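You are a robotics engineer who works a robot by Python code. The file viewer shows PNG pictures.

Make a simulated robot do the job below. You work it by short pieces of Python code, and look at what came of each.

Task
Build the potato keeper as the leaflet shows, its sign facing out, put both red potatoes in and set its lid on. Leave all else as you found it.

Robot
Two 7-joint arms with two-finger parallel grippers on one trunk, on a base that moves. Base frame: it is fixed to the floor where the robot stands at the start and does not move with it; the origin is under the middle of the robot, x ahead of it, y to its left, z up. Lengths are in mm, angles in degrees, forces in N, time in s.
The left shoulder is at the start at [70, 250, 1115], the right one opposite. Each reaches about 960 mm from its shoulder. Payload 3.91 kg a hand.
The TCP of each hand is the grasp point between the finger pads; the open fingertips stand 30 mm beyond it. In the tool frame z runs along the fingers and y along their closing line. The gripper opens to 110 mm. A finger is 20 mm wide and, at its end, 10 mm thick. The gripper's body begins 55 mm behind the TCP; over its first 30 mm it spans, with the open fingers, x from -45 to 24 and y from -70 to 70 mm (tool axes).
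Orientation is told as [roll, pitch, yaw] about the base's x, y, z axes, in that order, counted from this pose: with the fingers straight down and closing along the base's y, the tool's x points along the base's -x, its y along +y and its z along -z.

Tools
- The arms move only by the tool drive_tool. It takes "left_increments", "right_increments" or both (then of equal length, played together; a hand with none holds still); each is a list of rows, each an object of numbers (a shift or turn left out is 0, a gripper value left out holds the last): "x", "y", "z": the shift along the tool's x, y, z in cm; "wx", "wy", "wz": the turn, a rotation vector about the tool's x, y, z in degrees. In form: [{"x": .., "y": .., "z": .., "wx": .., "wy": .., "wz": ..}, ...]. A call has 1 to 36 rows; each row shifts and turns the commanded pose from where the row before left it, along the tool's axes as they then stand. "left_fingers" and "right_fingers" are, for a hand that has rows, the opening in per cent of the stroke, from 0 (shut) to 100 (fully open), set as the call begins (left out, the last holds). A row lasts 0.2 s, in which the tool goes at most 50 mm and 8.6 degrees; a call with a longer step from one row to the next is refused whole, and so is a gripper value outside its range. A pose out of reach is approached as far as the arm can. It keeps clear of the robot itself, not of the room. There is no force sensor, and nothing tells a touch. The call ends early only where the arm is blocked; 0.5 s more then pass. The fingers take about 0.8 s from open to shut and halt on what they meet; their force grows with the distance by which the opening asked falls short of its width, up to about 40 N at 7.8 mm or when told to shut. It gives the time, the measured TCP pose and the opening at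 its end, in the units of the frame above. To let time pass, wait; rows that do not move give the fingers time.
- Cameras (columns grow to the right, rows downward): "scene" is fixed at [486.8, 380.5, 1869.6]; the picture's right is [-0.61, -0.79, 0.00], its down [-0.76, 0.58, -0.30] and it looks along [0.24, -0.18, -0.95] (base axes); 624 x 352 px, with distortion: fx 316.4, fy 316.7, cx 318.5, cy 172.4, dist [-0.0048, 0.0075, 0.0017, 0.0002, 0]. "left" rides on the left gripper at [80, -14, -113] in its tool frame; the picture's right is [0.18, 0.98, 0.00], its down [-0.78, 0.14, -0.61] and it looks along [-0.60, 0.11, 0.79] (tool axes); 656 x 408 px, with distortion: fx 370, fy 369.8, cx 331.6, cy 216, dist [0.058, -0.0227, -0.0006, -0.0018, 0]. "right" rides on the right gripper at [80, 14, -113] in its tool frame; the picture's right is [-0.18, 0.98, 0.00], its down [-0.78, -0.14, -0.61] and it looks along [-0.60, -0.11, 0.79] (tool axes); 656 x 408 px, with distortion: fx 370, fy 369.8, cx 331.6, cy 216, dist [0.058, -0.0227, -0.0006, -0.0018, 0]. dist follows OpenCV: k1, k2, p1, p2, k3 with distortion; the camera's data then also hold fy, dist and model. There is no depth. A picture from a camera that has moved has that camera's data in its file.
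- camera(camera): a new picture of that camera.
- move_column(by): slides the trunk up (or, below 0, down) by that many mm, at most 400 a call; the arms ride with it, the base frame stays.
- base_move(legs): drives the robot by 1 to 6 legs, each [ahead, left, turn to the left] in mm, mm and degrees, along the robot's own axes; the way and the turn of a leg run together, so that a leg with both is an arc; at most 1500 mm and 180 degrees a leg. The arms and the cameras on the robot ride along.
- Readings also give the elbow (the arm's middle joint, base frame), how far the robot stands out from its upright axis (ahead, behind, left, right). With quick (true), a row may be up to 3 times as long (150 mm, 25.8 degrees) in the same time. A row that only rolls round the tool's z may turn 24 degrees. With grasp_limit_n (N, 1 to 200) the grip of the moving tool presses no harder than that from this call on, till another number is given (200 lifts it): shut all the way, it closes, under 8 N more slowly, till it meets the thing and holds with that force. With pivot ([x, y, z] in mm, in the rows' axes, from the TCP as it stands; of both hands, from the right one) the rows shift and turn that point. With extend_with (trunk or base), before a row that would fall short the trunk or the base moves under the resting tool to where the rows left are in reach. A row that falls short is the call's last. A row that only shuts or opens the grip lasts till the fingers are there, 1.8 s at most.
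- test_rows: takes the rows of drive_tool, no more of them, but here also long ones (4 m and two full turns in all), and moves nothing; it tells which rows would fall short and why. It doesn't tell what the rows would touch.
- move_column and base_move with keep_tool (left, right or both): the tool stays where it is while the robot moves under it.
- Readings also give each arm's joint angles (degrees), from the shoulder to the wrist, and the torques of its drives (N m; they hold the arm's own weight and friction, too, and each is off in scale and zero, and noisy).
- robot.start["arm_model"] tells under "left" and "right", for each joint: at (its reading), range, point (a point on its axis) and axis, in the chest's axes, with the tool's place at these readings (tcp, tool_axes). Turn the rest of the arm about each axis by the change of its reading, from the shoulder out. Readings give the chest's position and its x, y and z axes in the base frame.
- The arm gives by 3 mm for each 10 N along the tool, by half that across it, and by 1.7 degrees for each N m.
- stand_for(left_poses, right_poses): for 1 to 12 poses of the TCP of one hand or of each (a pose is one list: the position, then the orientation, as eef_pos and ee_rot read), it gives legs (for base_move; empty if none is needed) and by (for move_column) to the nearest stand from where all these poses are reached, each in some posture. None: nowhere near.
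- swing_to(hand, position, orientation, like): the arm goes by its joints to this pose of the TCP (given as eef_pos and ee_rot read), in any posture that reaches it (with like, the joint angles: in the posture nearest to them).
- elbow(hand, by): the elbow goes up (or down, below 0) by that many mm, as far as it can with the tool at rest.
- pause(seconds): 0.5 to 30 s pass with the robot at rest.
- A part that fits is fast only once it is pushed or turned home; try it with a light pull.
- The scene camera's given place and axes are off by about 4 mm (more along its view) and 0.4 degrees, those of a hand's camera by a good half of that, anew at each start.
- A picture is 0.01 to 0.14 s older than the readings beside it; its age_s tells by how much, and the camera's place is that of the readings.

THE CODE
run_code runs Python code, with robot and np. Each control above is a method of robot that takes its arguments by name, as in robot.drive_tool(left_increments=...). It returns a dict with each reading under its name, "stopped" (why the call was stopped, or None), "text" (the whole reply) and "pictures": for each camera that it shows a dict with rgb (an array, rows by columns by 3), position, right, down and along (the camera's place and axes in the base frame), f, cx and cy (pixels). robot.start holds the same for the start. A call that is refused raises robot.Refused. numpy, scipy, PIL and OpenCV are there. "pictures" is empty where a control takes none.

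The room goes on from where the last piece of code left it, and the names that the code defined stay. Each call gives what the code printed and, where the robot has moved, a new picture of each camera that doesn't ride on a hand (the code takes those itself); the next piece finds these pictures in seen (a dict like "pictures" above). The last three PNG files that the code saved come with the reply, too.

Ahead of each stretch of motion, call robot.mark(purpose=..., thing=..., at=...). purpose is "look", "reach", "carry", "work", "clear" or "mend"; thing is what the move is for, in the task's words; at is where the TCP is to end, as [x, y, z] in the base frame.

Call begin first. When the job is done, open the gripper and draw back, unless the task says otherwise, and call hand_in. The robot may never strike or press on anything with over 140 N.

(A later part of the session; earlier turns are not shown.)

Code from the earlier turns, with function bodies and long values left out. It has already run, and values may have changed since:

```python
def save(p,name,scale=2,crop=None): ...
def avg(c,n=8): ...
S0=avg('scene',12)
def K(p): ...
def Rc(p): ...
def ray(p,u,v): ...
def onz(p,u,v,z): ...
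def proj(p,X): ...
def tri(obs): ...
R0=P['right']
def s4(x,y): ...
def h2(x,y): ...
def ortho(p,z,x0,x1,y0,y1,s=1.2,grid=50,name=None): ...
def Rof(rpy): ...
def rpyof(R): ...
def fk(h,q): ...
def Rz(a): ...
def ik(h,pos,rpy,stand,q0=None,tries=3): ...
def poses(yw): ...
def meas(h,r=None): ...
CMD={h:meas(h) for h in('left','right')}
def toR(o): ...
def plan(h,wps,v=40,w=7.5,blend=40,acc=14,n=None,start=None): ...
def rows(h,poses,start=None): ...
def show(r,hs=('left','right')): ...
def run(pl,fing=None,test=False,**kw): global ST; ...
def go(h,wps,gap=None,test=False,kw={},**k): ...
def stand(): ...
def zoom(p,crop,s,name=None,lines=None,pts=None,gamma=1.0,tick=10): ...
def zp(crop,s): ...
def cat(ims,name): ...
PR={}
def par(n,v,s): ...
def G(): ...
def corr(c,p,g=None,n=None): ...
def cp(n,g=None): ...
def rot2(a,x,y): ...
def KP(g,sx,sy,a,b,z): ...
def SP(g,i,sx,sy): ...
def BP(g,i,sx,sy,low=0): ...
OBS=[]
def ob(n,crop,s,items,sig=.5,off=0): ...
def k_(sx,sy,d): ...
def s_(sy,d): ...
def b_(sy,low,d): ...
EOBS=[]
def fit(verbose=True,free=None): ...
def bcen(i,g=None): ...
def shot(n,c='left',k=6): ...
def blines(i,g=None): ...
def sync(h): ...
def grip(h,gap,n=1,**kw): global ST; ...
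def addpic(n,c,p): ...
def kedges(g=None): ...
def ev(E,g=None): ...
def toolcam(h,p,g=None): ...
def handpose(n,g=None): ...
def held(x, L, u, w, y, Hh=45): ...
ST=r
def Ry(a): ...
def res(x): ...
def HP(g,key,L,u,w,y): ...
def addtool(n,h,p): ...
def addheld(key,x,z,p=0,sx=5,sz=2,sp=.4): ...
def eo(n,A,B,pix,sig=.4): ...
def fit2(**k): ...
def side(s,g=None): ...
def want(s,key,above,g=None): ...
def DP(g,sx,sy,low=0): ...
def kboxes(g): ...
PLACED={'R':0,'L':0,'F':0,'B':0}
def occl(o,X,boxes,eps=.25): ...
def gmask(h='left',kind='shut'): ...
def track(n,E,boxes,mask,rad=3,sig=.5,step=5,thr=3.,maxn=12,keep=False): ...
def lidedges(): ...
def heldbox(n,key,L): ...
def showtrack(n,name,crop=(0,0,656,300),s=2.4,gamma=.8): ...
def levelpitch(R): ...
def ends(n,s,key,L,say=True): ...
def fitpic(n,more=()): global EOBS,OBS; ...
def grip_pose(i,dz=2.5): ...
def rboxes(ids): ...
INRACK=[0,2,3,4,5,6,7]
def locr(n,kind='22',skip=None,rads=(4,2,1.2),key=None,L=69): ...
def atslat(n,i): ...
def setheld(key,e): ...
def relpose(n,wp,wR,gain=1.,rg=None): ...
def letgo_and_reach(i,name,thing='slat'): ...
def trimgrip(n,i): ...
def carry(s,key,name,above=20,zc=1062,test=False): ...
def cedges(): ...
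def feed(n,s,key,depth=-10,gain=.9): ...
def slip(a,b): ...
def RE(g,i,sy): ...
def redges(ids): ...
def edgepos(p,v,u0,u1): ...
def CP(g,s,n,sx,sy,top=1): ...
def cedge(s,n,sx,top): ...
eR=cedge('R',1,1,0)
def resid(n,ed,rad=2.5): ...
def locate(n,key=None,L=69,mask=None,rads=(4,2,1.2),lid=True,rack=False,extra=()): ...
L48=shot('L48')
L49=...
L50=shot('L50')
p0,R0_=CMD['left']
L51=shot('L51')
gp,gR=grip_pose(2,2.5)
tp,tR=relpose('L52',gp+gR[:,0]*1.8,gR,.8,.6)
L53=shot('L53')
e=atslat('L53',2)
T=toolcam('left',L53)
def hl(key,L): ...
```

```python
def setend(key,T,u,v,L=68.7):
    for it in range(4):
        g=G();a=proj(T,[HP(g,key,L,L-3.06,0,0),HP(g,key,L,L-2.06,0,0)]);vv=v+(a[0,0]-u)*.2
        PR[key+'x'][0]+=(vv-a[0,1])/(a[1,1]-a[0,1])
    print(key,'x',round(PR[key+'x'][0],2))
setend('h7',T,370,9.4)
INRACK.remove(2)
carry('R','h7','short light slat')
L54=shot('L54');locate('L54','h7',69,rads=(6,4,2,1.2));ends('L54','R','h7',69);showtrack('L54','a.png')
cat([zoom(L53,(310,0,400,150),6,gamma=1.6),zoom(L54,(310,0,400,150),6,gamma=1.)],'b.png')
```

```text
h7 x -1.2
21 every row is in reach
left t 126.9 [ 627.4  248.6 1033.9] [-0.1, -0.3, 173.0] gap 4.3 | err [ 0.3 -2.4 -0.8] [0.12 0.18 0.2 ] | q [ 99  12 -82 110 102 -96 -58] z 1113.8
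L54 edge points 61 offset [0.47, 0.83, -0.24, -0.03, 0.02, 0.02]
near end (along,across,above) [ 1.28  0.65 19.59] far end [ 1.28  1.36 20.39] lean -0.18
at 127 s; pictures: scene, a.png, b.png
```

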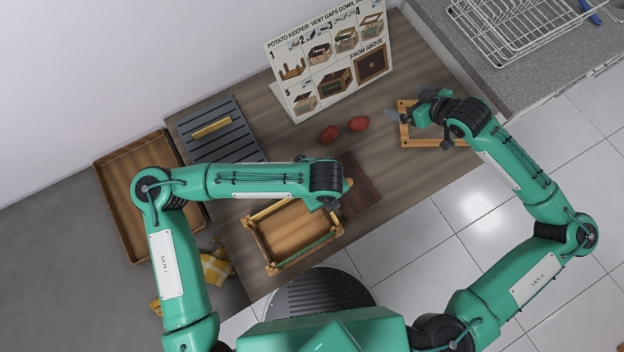

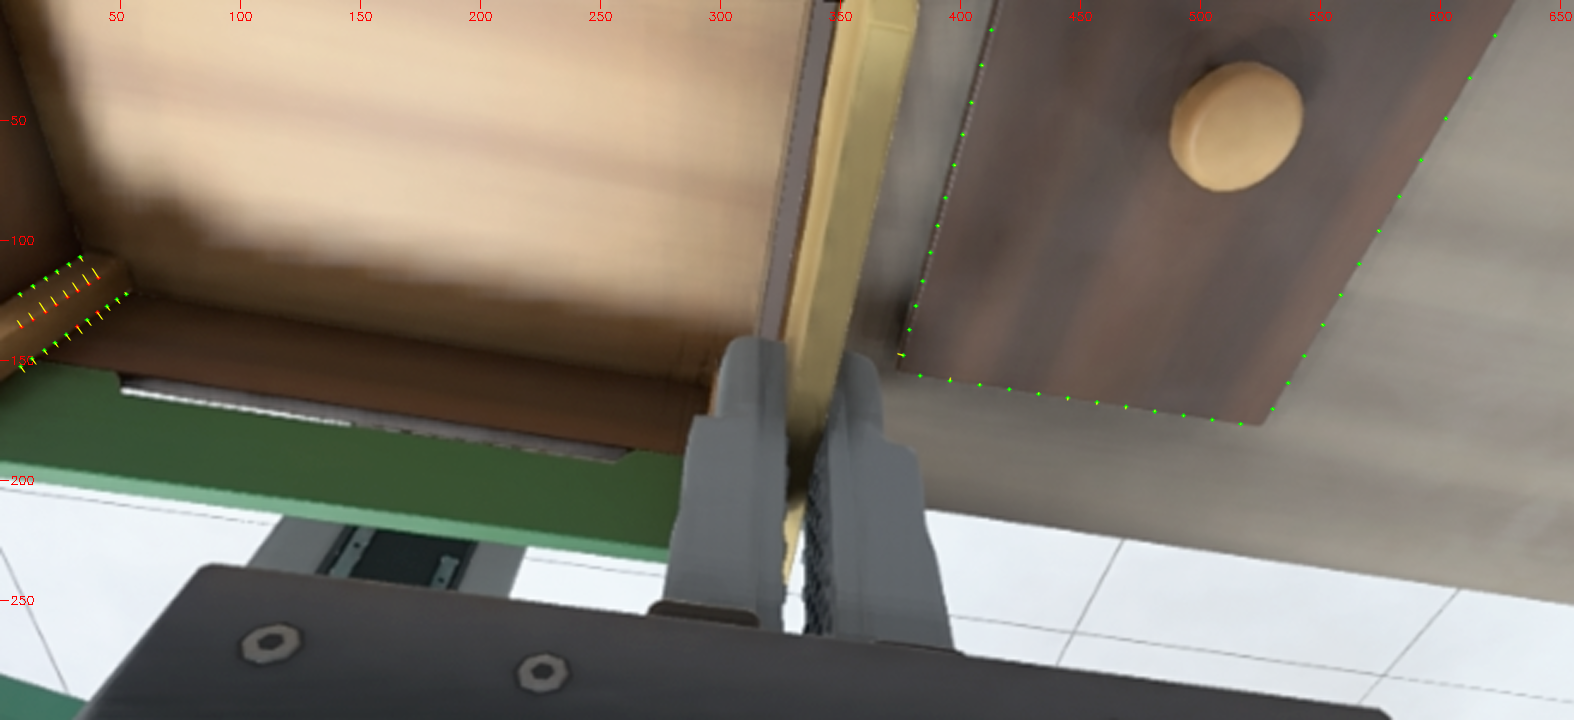

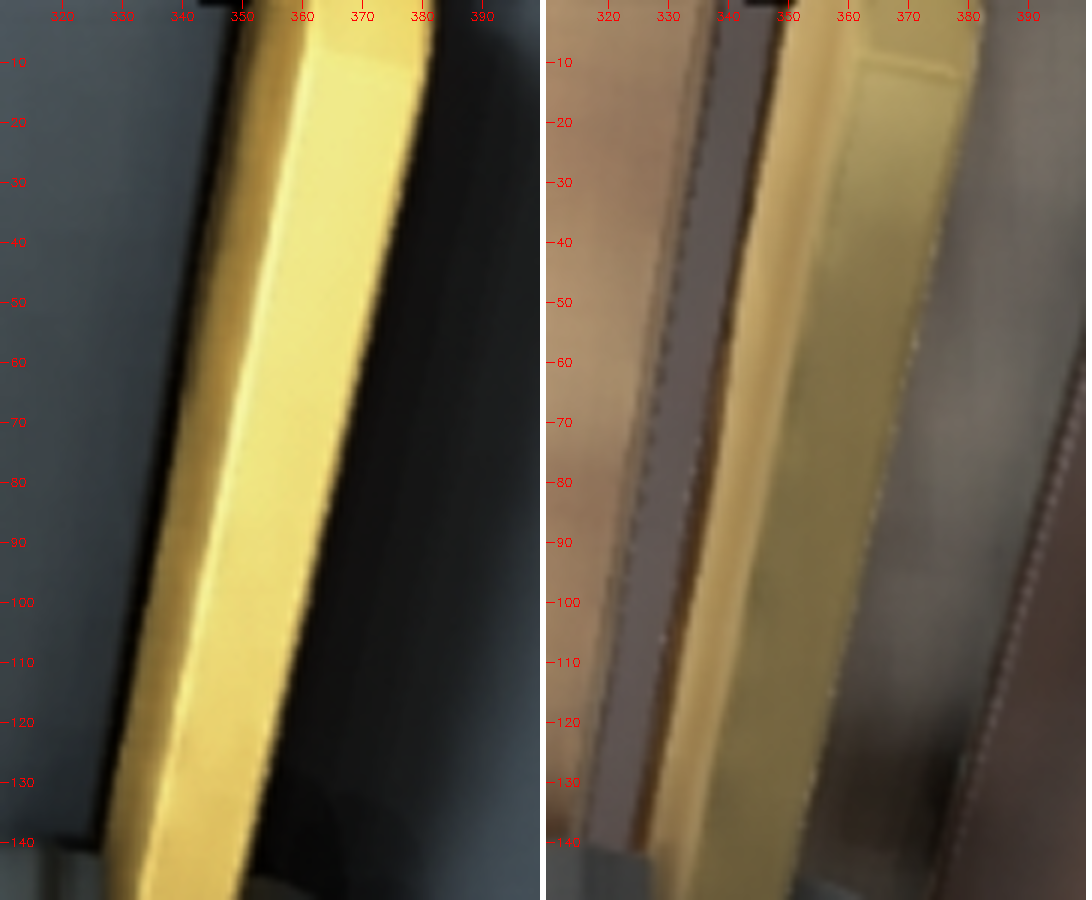

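```python
setend('h7',T,370,10.5)
go('left',[relpose('L54',*want('R','h7',3),.8,.6)],v=8)
L55=shot('L55');locate('L55','h7',69);e=ends('L55','R','h7',69)
cat([zoom(cp('L55'),(320,0,410,40),9,gamma=.8,lines=ev(kedges())),zoom(cp('L13'),(320,0,410,40),9,gamma=.8,lines=ev(kedges()))],'b.png');showtrack('L55','a.png');
```

```text
h7 x -1.46
left t 127.8 [ 625.7  251.  1016.7] [0.2, 0.2, 172.5] gap 4.3 | err [-0.5 -1.1 -1. ] [-0.1  -0.09 -0.12] | q [ 98  13 -83 111 100 -96 -58] z 1113.8
L55 edge points 52 offset [0.53, 0.47, 1.23, -0.04, -0.12, 0.08]
near end (along,across,above) [-0.16  1.    2.07] far end [-0.15  0.08  1.8 ] lean 0.04
at 128 s; pictures: scene, b.png, a.png
```

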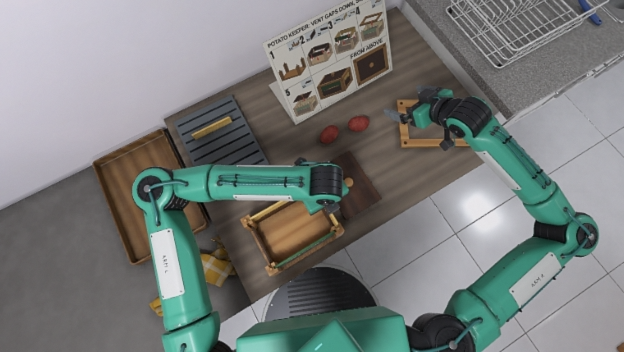

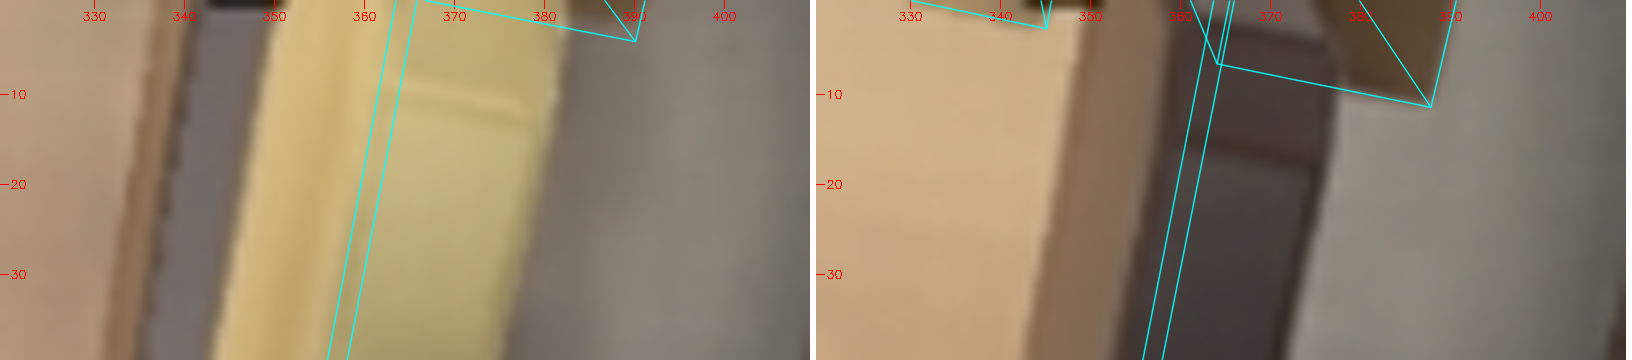

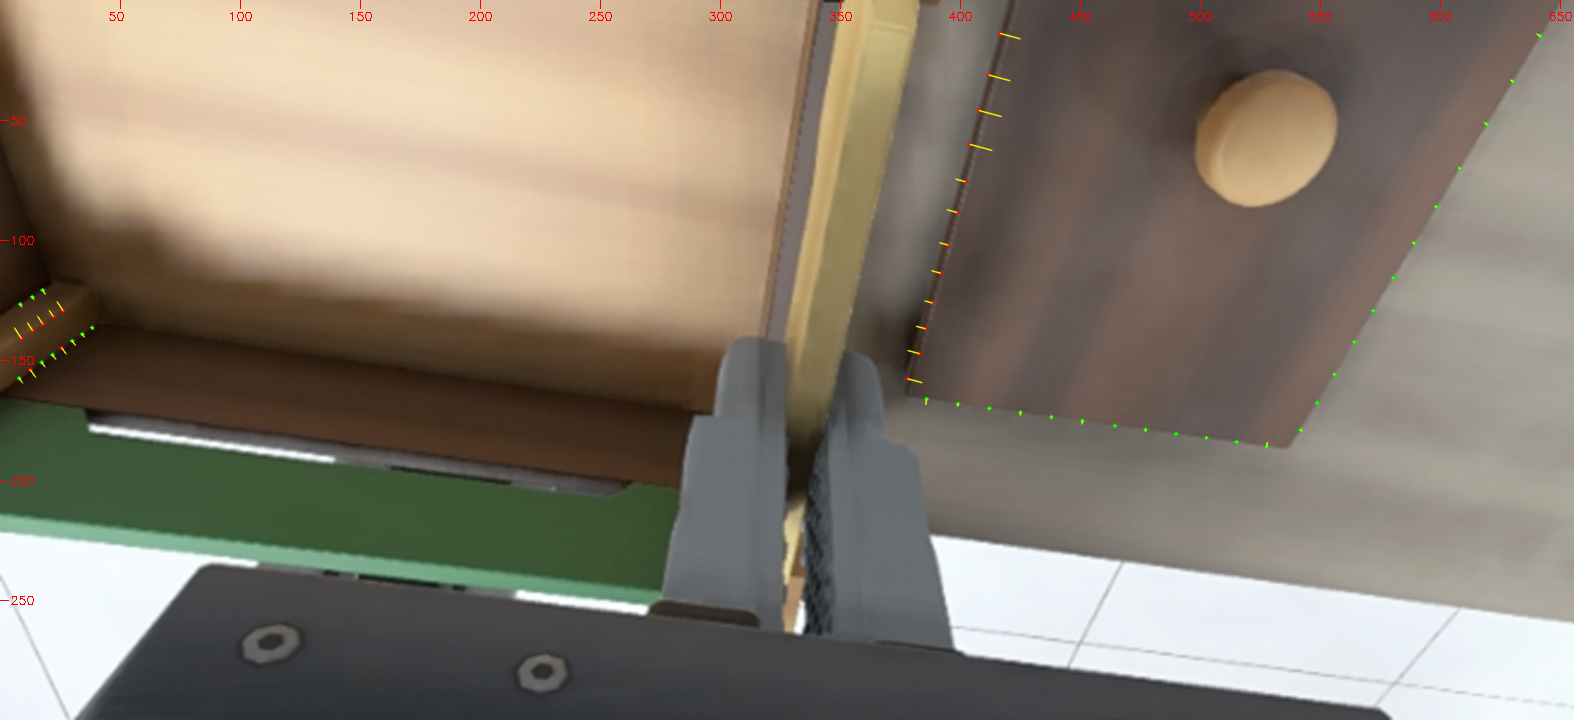

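```python
def calib(n,eds,key,L=69):
    hb=heldbox(n,key,L);keep=list(EOBS);ks=[f'c{e[0][1][0]}{e[0][1][1]}{e[0][1][2]}{e[0][1][4]}' for e in eds]
    for rad in(3,1.5):
        track(n,eds,hb+kboxes(G())[:20],gmask(),rad)
        global OBS
        O,E=OBS,list(EOBS);OBS=[];EOBS[:]=[o for o in E if o[0]==n]
        try: fit(False,lambda k:k in ks)
        finally: OBS=O
        EOBS[:]=keep
    print({k:round(float(PR[k][0]),2) for k in ks},[resid(n,e,1.2) for e in eds])
exR=[cedge('R',1,1,0),cedge('F',2,-1,1),cedge('F',2,1,1)]
exR[0]=cedge('R',1,1,1)
calib('L54',exR,'h7')
for a in'pr':
    for j in range(3): PR[f'L55{a}{j}'][0]=0.
OBS.append(('L55',KP,(1,-1,'P','0','T'),np.array([390.5,3.0]),.4))
le=lidedges()
locate('L55','h7',69,lid=False,extra=exR+[le[1],le[2]],rads=(3,2,1.2));e=ends('L55','R','h7',69);showtrack('L55','a.png');print(resid('L55',le[3],1.5),proj(cp('L55'),KP(G(),1,-1,'P','0','T')))
```

```text
{'cR111': 1.32, 'cF2-11': -0.43, 'cF211': -0.77} [(12, np.float64(0.08), np.float64(0.13)), (12, np.float64(0.08), np.float64(0.23)), (12, np.float64(-0.05), np.float64(0.27))]
L55 edge points 64 offset [0.5, 1.63, 0.6, 0.09, -0.18, -0.03]
near end (along,across,above) [-0.36  0.69  3.21] far end [-0.36 -0.09  2.69] lean -0.1
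(12, np.float64(-0.44), np.float64(0.15)) [[390.66511493   3.23751549]]
at 128 s; pictures: a.png
```

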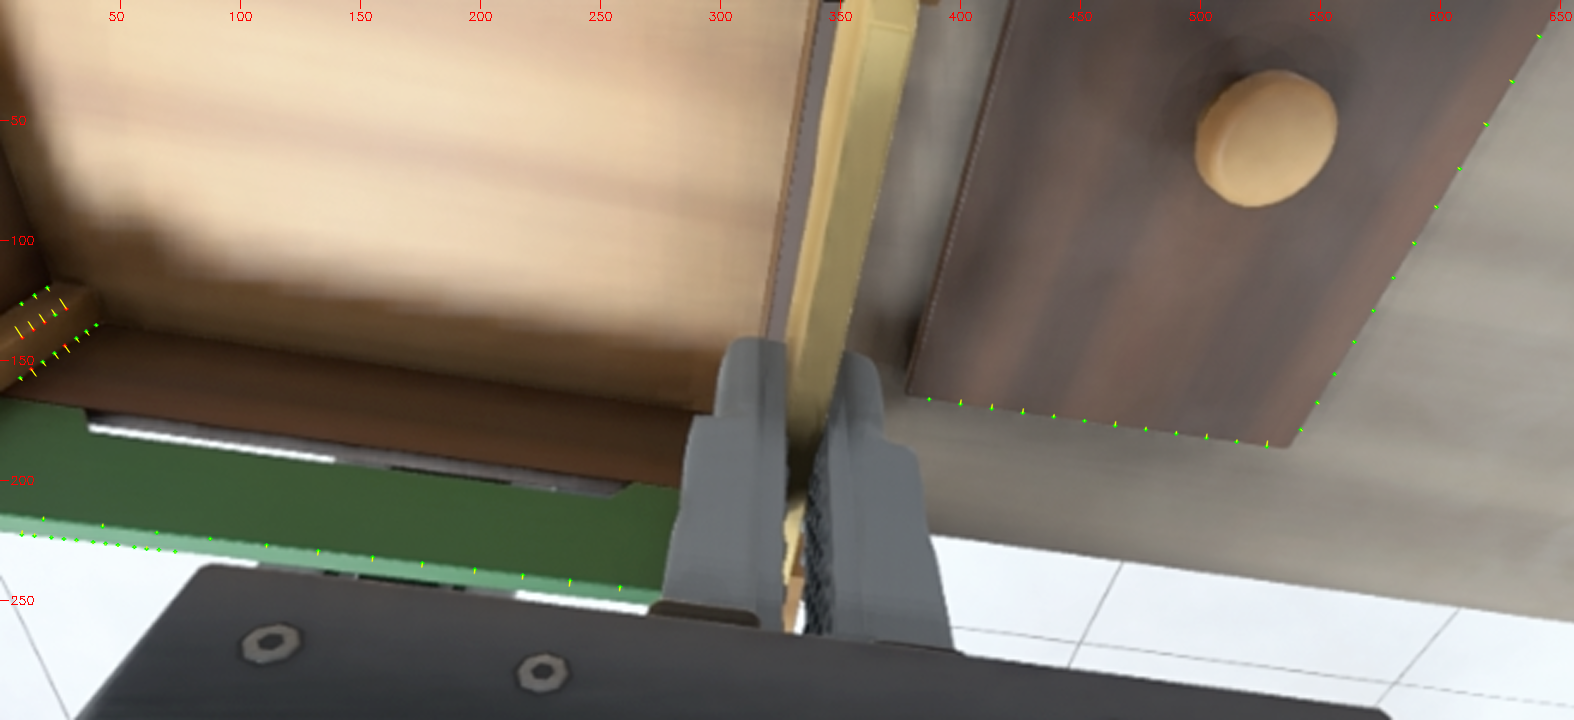

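```python
feed('L55','R','h7',gain=.8)
L56=shot('L56');locate('L56','h7',69,lid=False,extra=exR+[le[1],le[2]]);ends('L56','R','h7',69);slip(L55,L56);showtrack('L56','a.png')
cat([zoom(L55,(310,0,410,100),7,gamma=1.),zoom(L56,(310,0,410,100),7,gamma=1.)],'b.png')
```

```text
left t 129.1 [ 627.4  251.4 1002.8] [0.2, 0.0, 172.8] gap 4.3 | err [ 0.7 -0.9 -2. ] [-0.05  0.02  0.05] | q [ 96  13 -84 112  98 -95 -57] z 1113.8
L56 edge points 63 offset [0.69, 1.15, 0.9, -0.02, -0.23, -0.06]
near end (along,across,above) [  0.77  -0.11 -11.82] far end [  0.77  -0.25 -11.55] lean -0.05
slip px [0.1, -0.01, -0.0, -0.04]
at 129 s; pictures: scene, a.png, b.png
```

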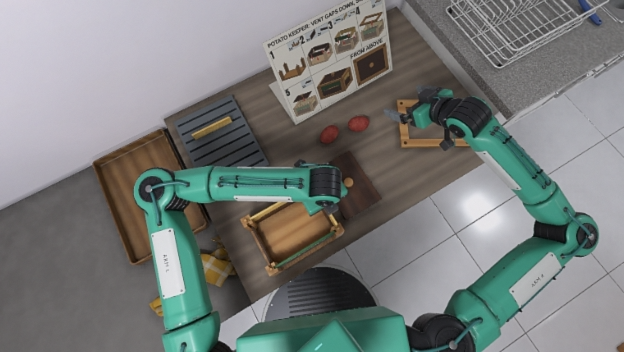

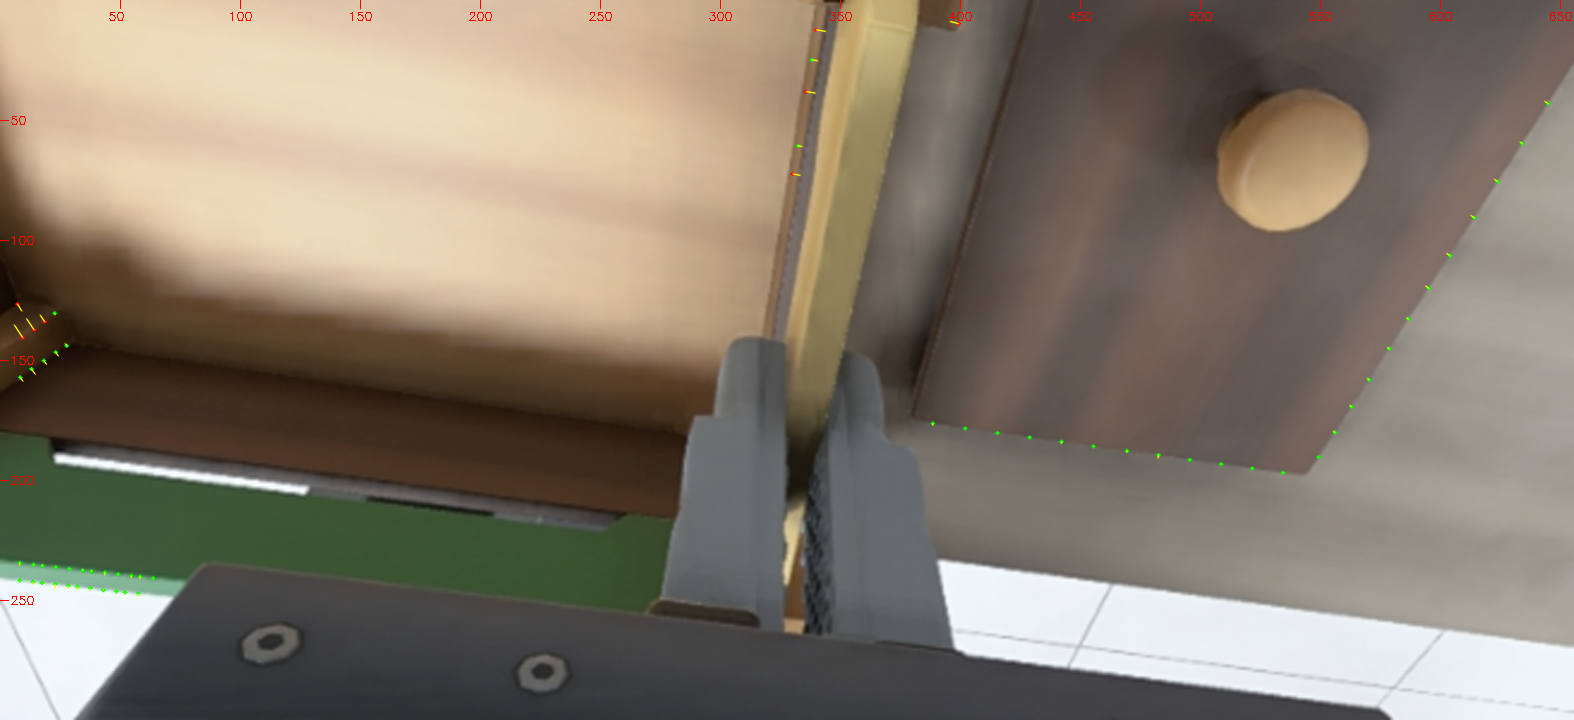

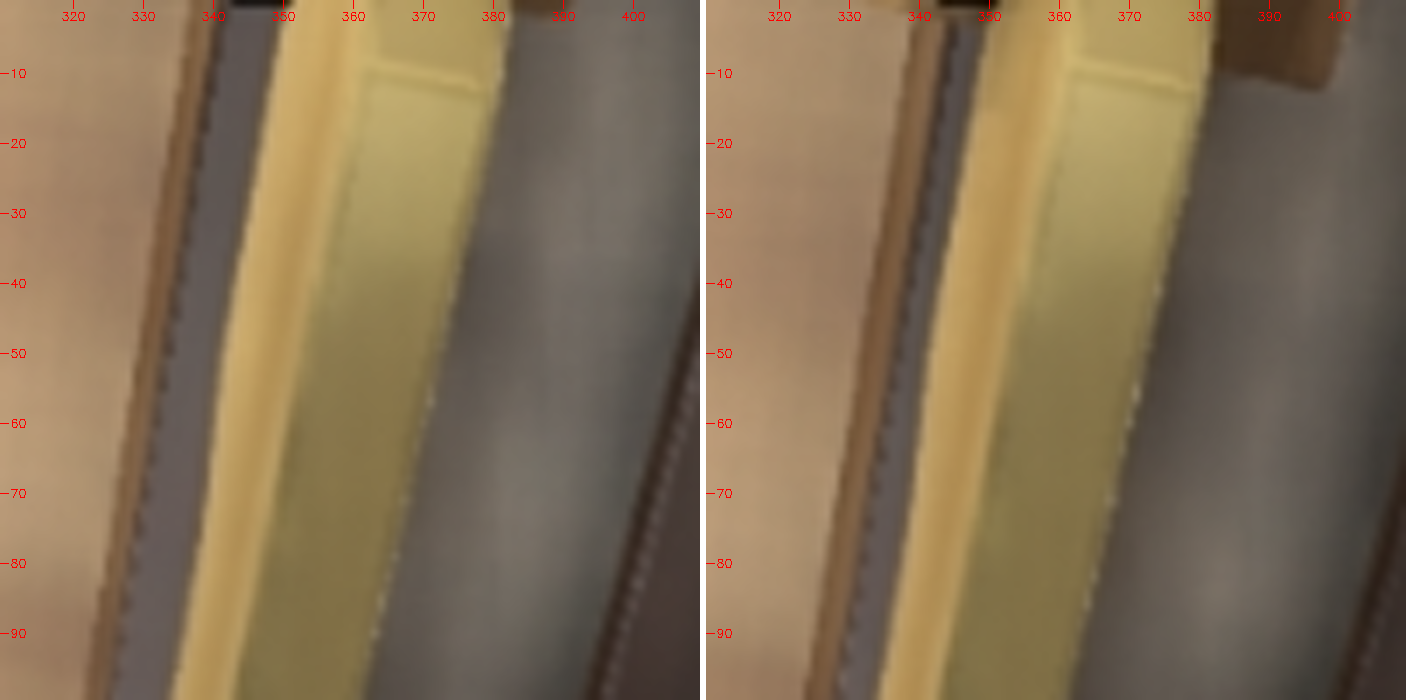

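```python
go('left',[relpose('L56',*want('R','h7',-45.6),.7,.4)],v=11,acc=4)
L57=shot('L57');locate('L57','h7',69,lid=False,extra=[le[1],le[2]]);ends('L57','R','h7',69);slip(L56,L57);showtrack('L57','a.png');print(ST['left_joint torques'])
```

```text
left t 130.4 [625.4 250.  969.8] [0.2, 0.0, 172.8] gap 4.3 | err [-0.6 -2.3 -1. ] [-0.02  0.06  0.02] | q [ 94  13 -86 113  95 -93 -57] z 1113.8
L57 edge points 36 offset [-0.15, 0.19, 1.83, -0.11, 0.24, 0.06]
near end (along,across,above) [ -1.22  -1.08 -46.16] far end [ -1.22  -0.72 -45.88] lean 0.33
slip px [0.16, 0.2, -0.09, 0.02]
[18.89, 0.65, 14.18, 0.96, 0.24, -0.3, -0.01]
at 130 s; pictures: scene, a.png
```

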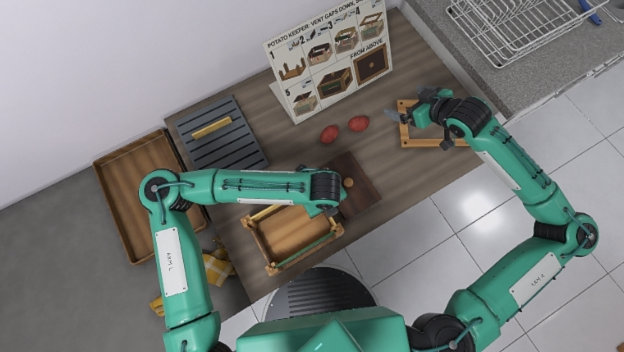

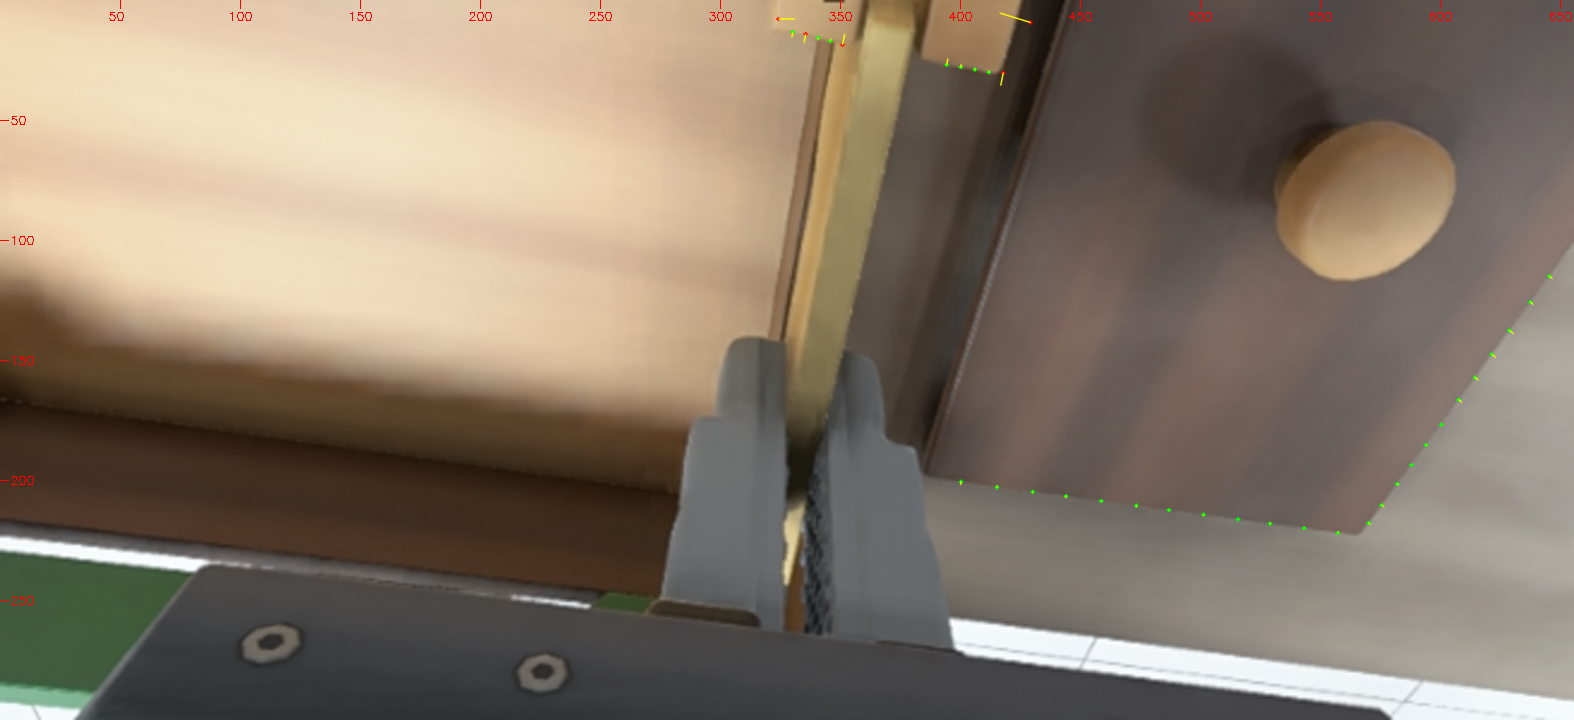

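```python
PLACED['R']=2
p0,R0_=CMD['left']
robot.mark(purpose='clear',thing='short light slat',at=np.r_[p0[:2],1040].round().tolist())
grip('left',22)
gp,gR=grip_pose(5,4.5);gp=gp+gR[:,0]*2
robot.mark(purpose='reach',thing='short light slat',at=gp.round().tolist())
go('left',[(np.r_[p0[:2],1058],R0_),(gp+[0,0,105],gR),(gp+[0,0,42],gR,26),(gp,gR,14)],blend=26,v=42,w=8)
L58=shot('L58');locr('L58',rads=(7,4,2,1.2));atslat('L58',5);showtrack('L58','a.png');
```

```text
left t 131.0 [625.7 250.1 970. ] [0.1, -0.1, 172.8] gap 21.7 | err [-0.3 -2.2 -0.8] [0.09 0.15 0.02] | q [ 94  13 -86 113  95 -93 -57] z 1113.8
left t 135.6 [1078.8  377.5  912.8] [0.2, 0.1, -98.1] gap 21.7 | err [-0.2  0.7 -2.9] [ 0.07 -0.21  0.26] | q [ 89  34 -90  63  89 -89 -38] z 1117.7
L58 edge points 126 offset [-0.43, 0.9, -1.01, 0.0, 0.01, 0.01]
slat top ends in tool [62.84 -0.23  3.2 ] [-68.45  -0.37   3.13] slot y -0.22 -0.51
at 136 s; pictures: scene, a.png
```

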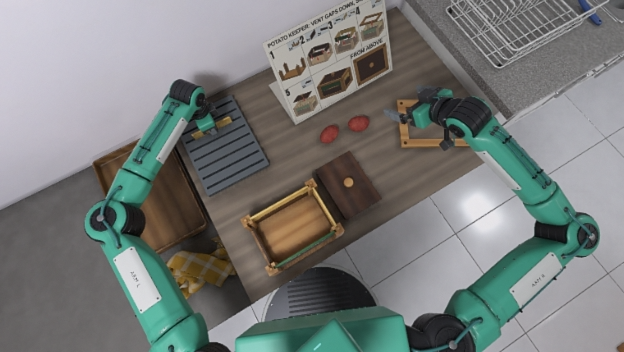

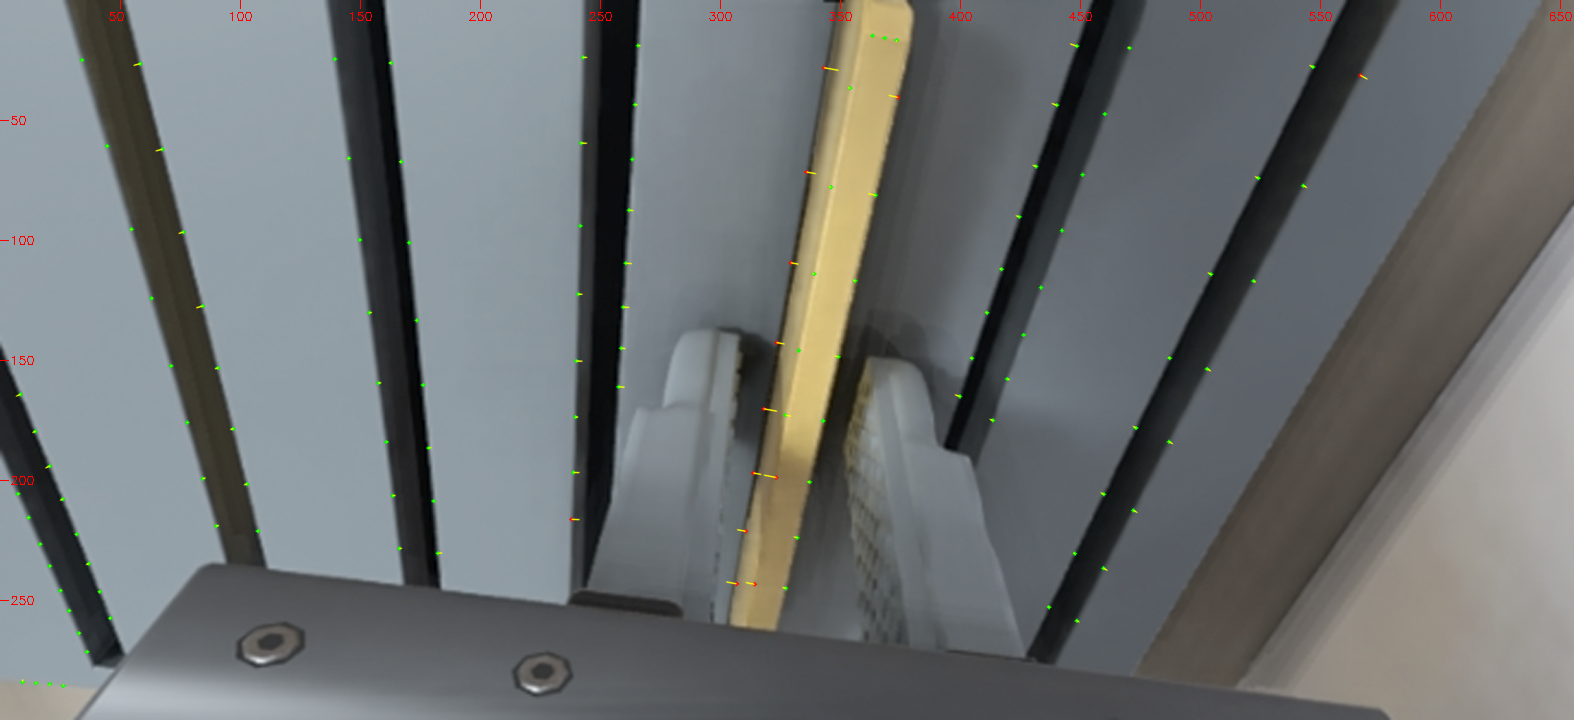

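```python
grip('left',0)
L59=shot('L59');locr('L59','shut',skip=5,rads=(5,3,2,1.2));e=atslat('L59',5);setheld('h8',e)
if max(abs(e[0][1]),abs(e[1][1]))<1.0:
    INRACK.remove(5)
    carry('L','h8','short light slat')
    L60=shot('L60');locate('L60','h8',69,rads=(6,4,2,1.2),lid=False);ends('L60','L','h8',69);showtrack('L60','a.png')
    T=toolcam('left',L60)
    cat([zoom(L59,(340,0,400,50),8,gamma=1.6),zoom(T,(340,0,400,50),8,gamma=1.),zoom(T,(340,0,400,50),8,gamma=1.,lines=hl('h8',68.7))],'b.png')
```

```text
left t 136.1 [1078.2  378.4  913.4] [0.2, 0.2, -98.1] gap 4.9 | err [-0.8  1.6 -2.3] [ 0.17 -0.23  0.26] | q [ 89  34 -90  63  89 -89 -38] z 1117.7
L59 edge points 108 offset [0.13, -0.36, -0.17, 0.0, 0.02, 0.04]
slat top ends in tool [62.15  0.6   2.67] [-69.15   0.24   2.61] slot y 0.66 0.03
21 every row is in reach
left t 140.7 [ 654.5  459.6 1033. ] [-0.1, -0.1, 173.0] gap 4.9 | err [-1.4 -1.3 -1.7] [0.11 0.11 0.2 ] | q [100  44 -78 139 110 -97 -60] z 1112.7
L60 edge points 68 offset [1.24, -0.59, -0.61, -0.08, -0.03, -0.09]
near end (along,across,above) [-0.21  1.23 18.23] far end [-0.21  1.67 18.97] lean -0.13
at 141 s; pictures: scene, a.png, b.png
```

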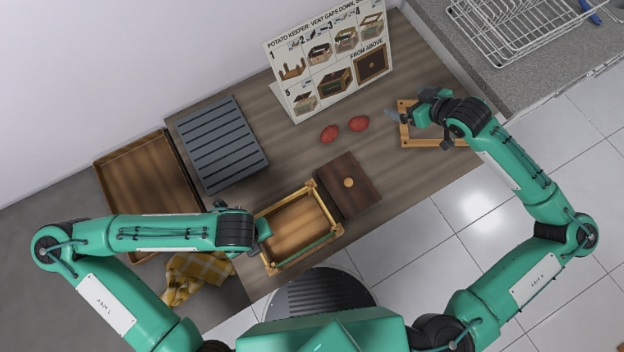

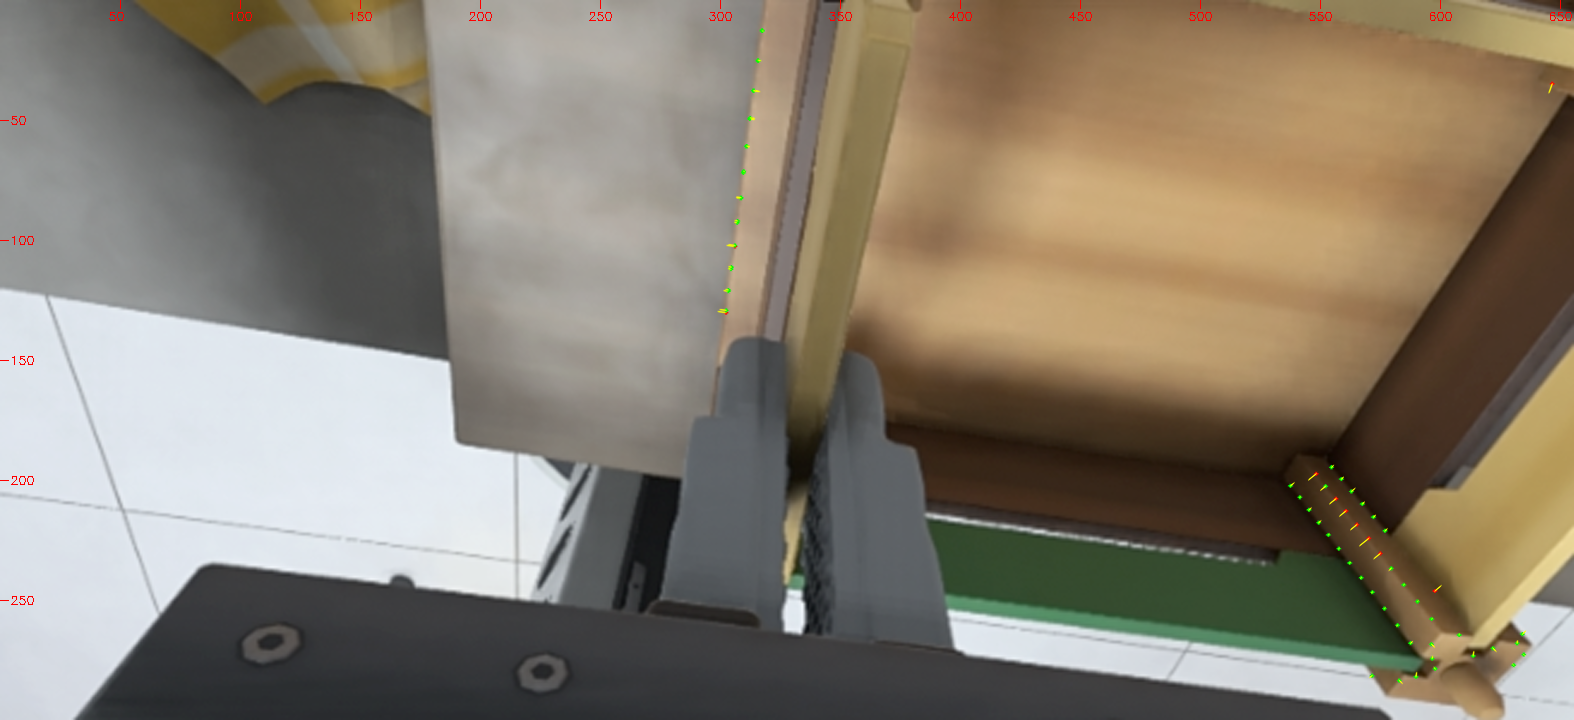

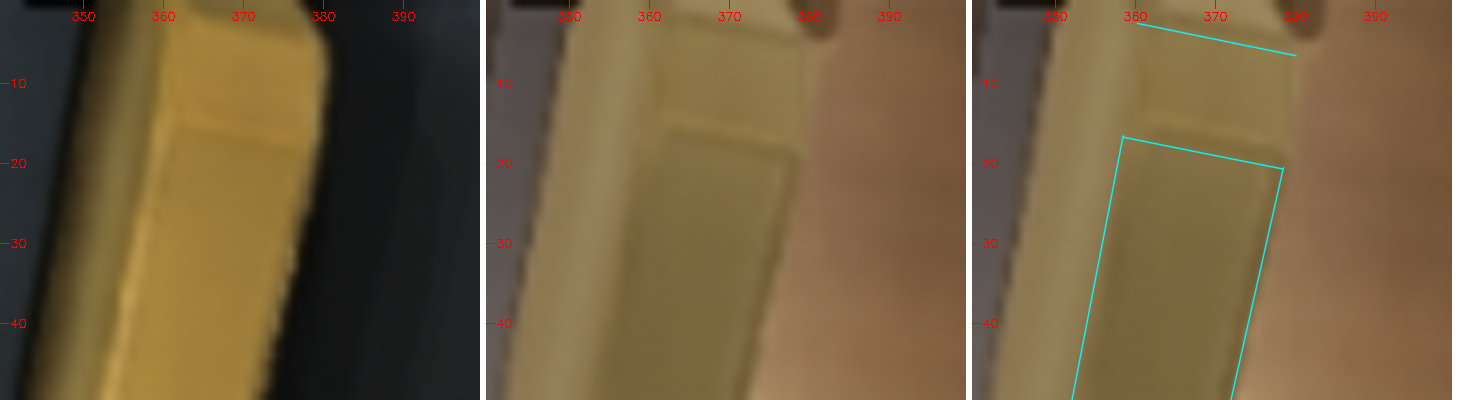

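```python
setend('h8',T,370,16.6)
_ked=kedges
def kedges(g=None): return [e for e in _ked() if not(e[0][1][2:]==('P','P','T') and e[1][1][2:]==('P','P','F'))]
exL=[cedge('F',2,-1,1),cedge('F',2,1,1)]
locate('L60','h8',69,rads=(2,1.2),lid=False,extra=exL);ends('L60','L','h8',69)
go('left',[relpose('L60',*want('L','h8',3),.8,.4)],v=8)
L61=shot('L61');locate('L61','h8',69,lid=False,extra=exL);e=ends('L61','L','h8',69);showtrack('L61','a.png');
```

```text
h8 x -2.93
L60 edge points 80 offset [1.12, -0.41, -0.86, -0.0, -0.02, -0.04]
near end (along,across,above) [ 0.58  1.18 18.53] far end [ 0.59  1.54 19.06] lean -0.11
left t 141.8 [ 654.9  461.  1017. ] [-0.1, -0.1, 173.0] gap 4.9 | err [-0.6 -1.1 -1.9] [0.17 0.2  0.26] | q [ 99  44 -79 140 107 -96 -59] z 1112.7
L61 edge points 55 offset [0.57, -0.76, 0.62, -0.01, -0.12, 0.08]
near end (along,across,above) [ 1.01 -0.33  2.54] far end [ 1.02 -0.25  3.18] lean -0.17
at 142 s; pictures: scene, a.png
```

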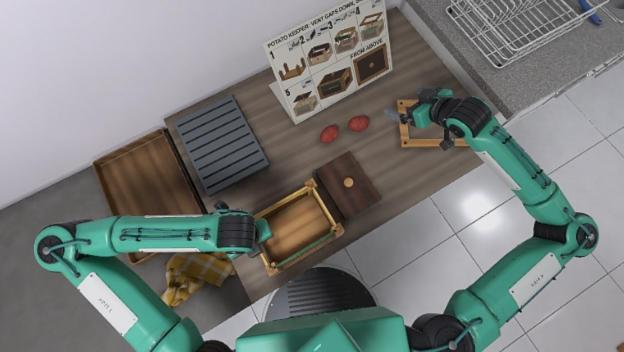

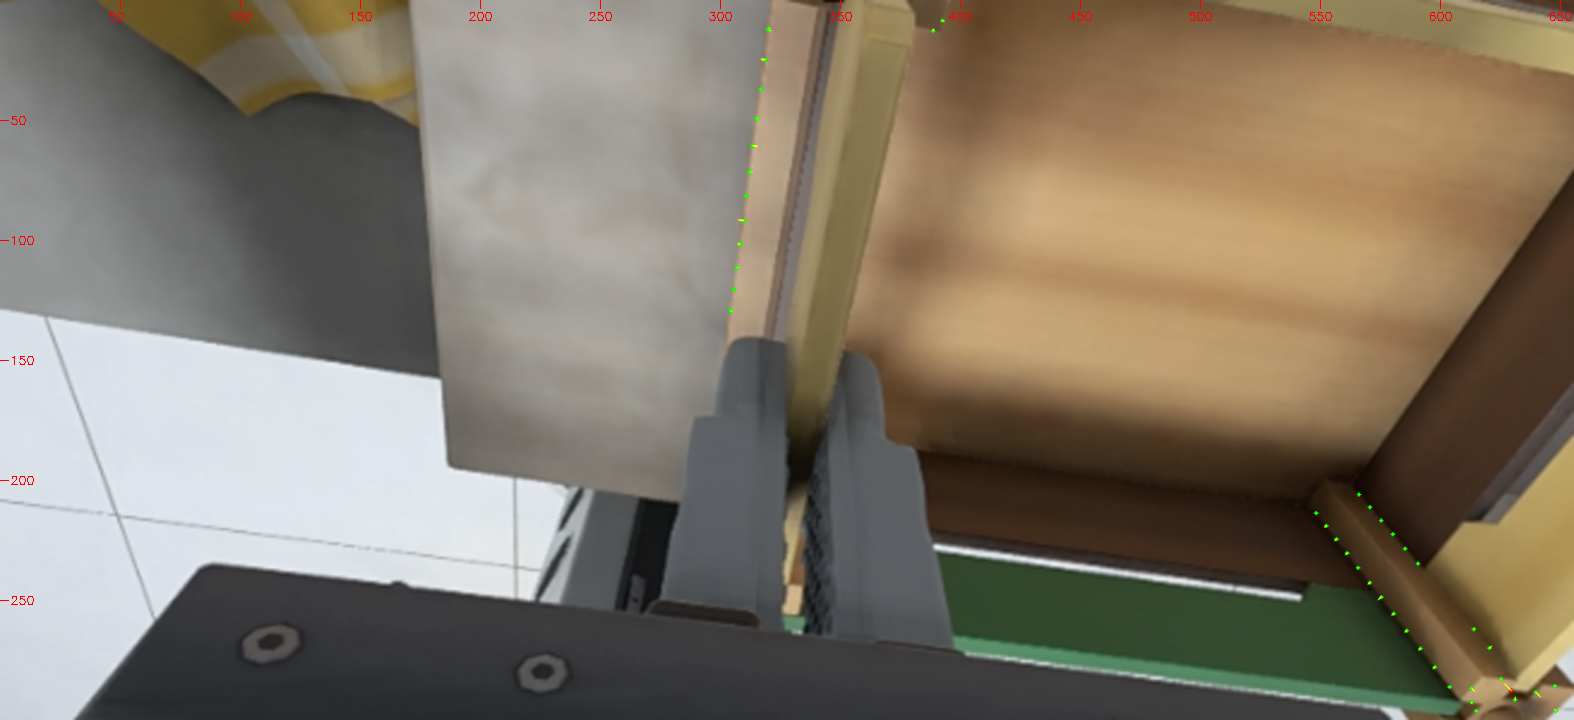

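```python
feed('L61','L','h8',gain=.85)
L62=shot('L62');locate('L62','h8',69,lid=False,extra=exL);ends('L62','L','h8',69);slip(L61,L62)
cat([zoom(L61,(310,0,410,100),7,gamma=1.),zoom(L62,(310,0,410,100),7,gamma=1.)],'b.png')
```

```text
left t 142.8 [ 655.2  461.  1004.9] [-0.1, -0.1, 173.0] gap 4.9 | err [ 0.8 -1.1 -1.2] [0.25 0.29 0.27] | q [ 97  44 -80 140 105 -95 -59] z 1112.7
L62 edge points 52 offset [0.09, 0.61, 0.43, -0.07, 0.03, 0.11]
near end (along,across,above) [ -0.02  -0.28 -10.56] far end [ -0.02  -0.01 -10.06] lean -0.1
slip px [0.05, -0.21, 0.05, 0.18]
at 143 s; pictures: scene, b.png
```

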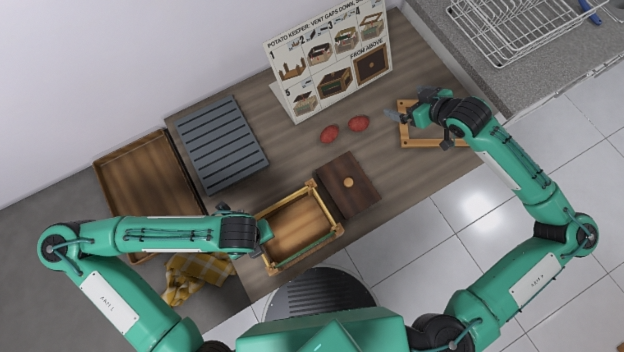

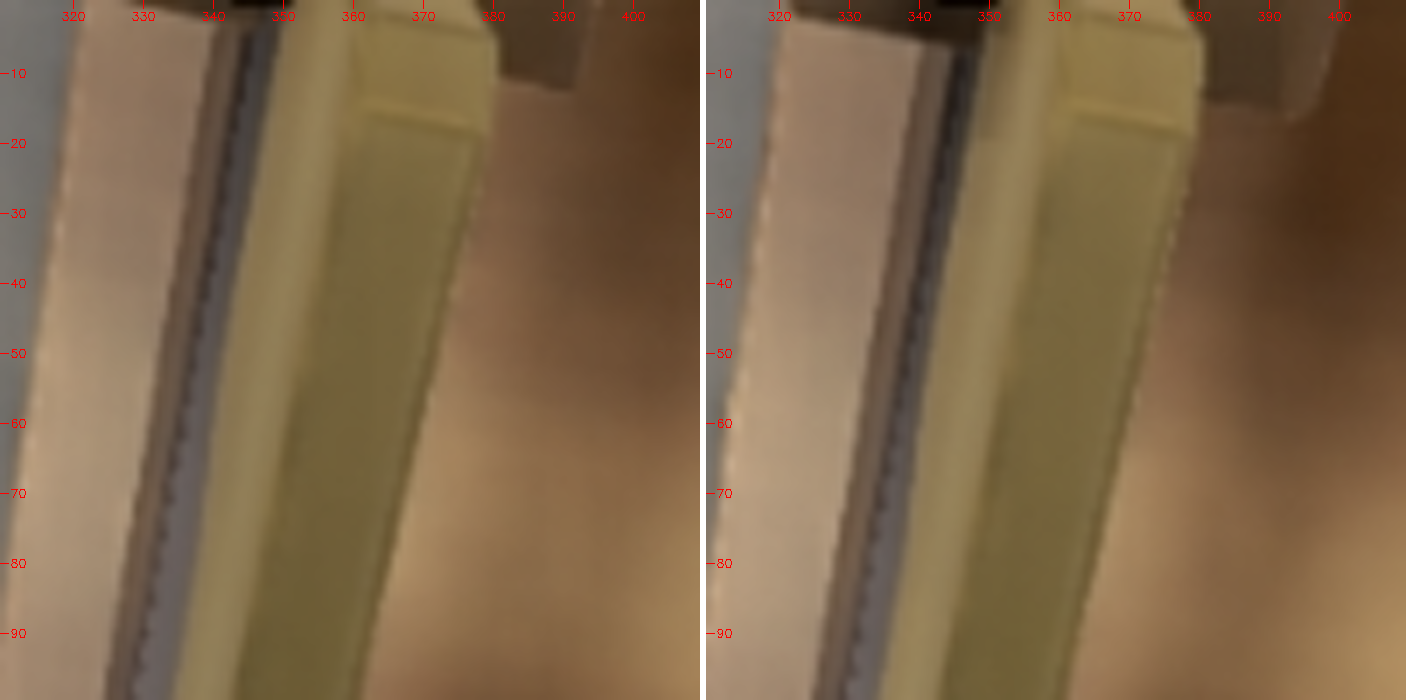

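```python
go('left',[relpose('L62',*want('L','h8',-45.6),.7,.4)],v=11,acc=4)
L63=shot('L63');locate('L63','h8',69,lid=False);ends('L63','L','h8',69);slip(L62,L63);showtrack('L63','a.png')
cat([zoom(R0,(35,155,110,295),7,gamma=.9),zoom(R0,(215,215,285,290),8,gamma=.9)],'b.png');zoom(S0,(390,92,480,156),14,'c.png');
```

```text
left t 144.1 [653.2 461.5 969.3] [0.1, 0.3, 173.0] gap 4.9 | err [-1.1 -0.6 -1.5] [ 0.06 -0.    0.32] | q [ 93  44 -83 142  98 -94 -59] z 1112.7
L63 edge points 67 offset [0.21, -1.03, 0.07, 0.07, -0.07, -0.09]
near end (along,across,above) [ -0.41  -0.78 -45.63] far end [ -0.41  -0.42 -45.71] lean -0.02
slip px [0.11, -0.11, -0.18, -0.12]
at 144 s; pictures: scene, a.png, b.png, c.png
```

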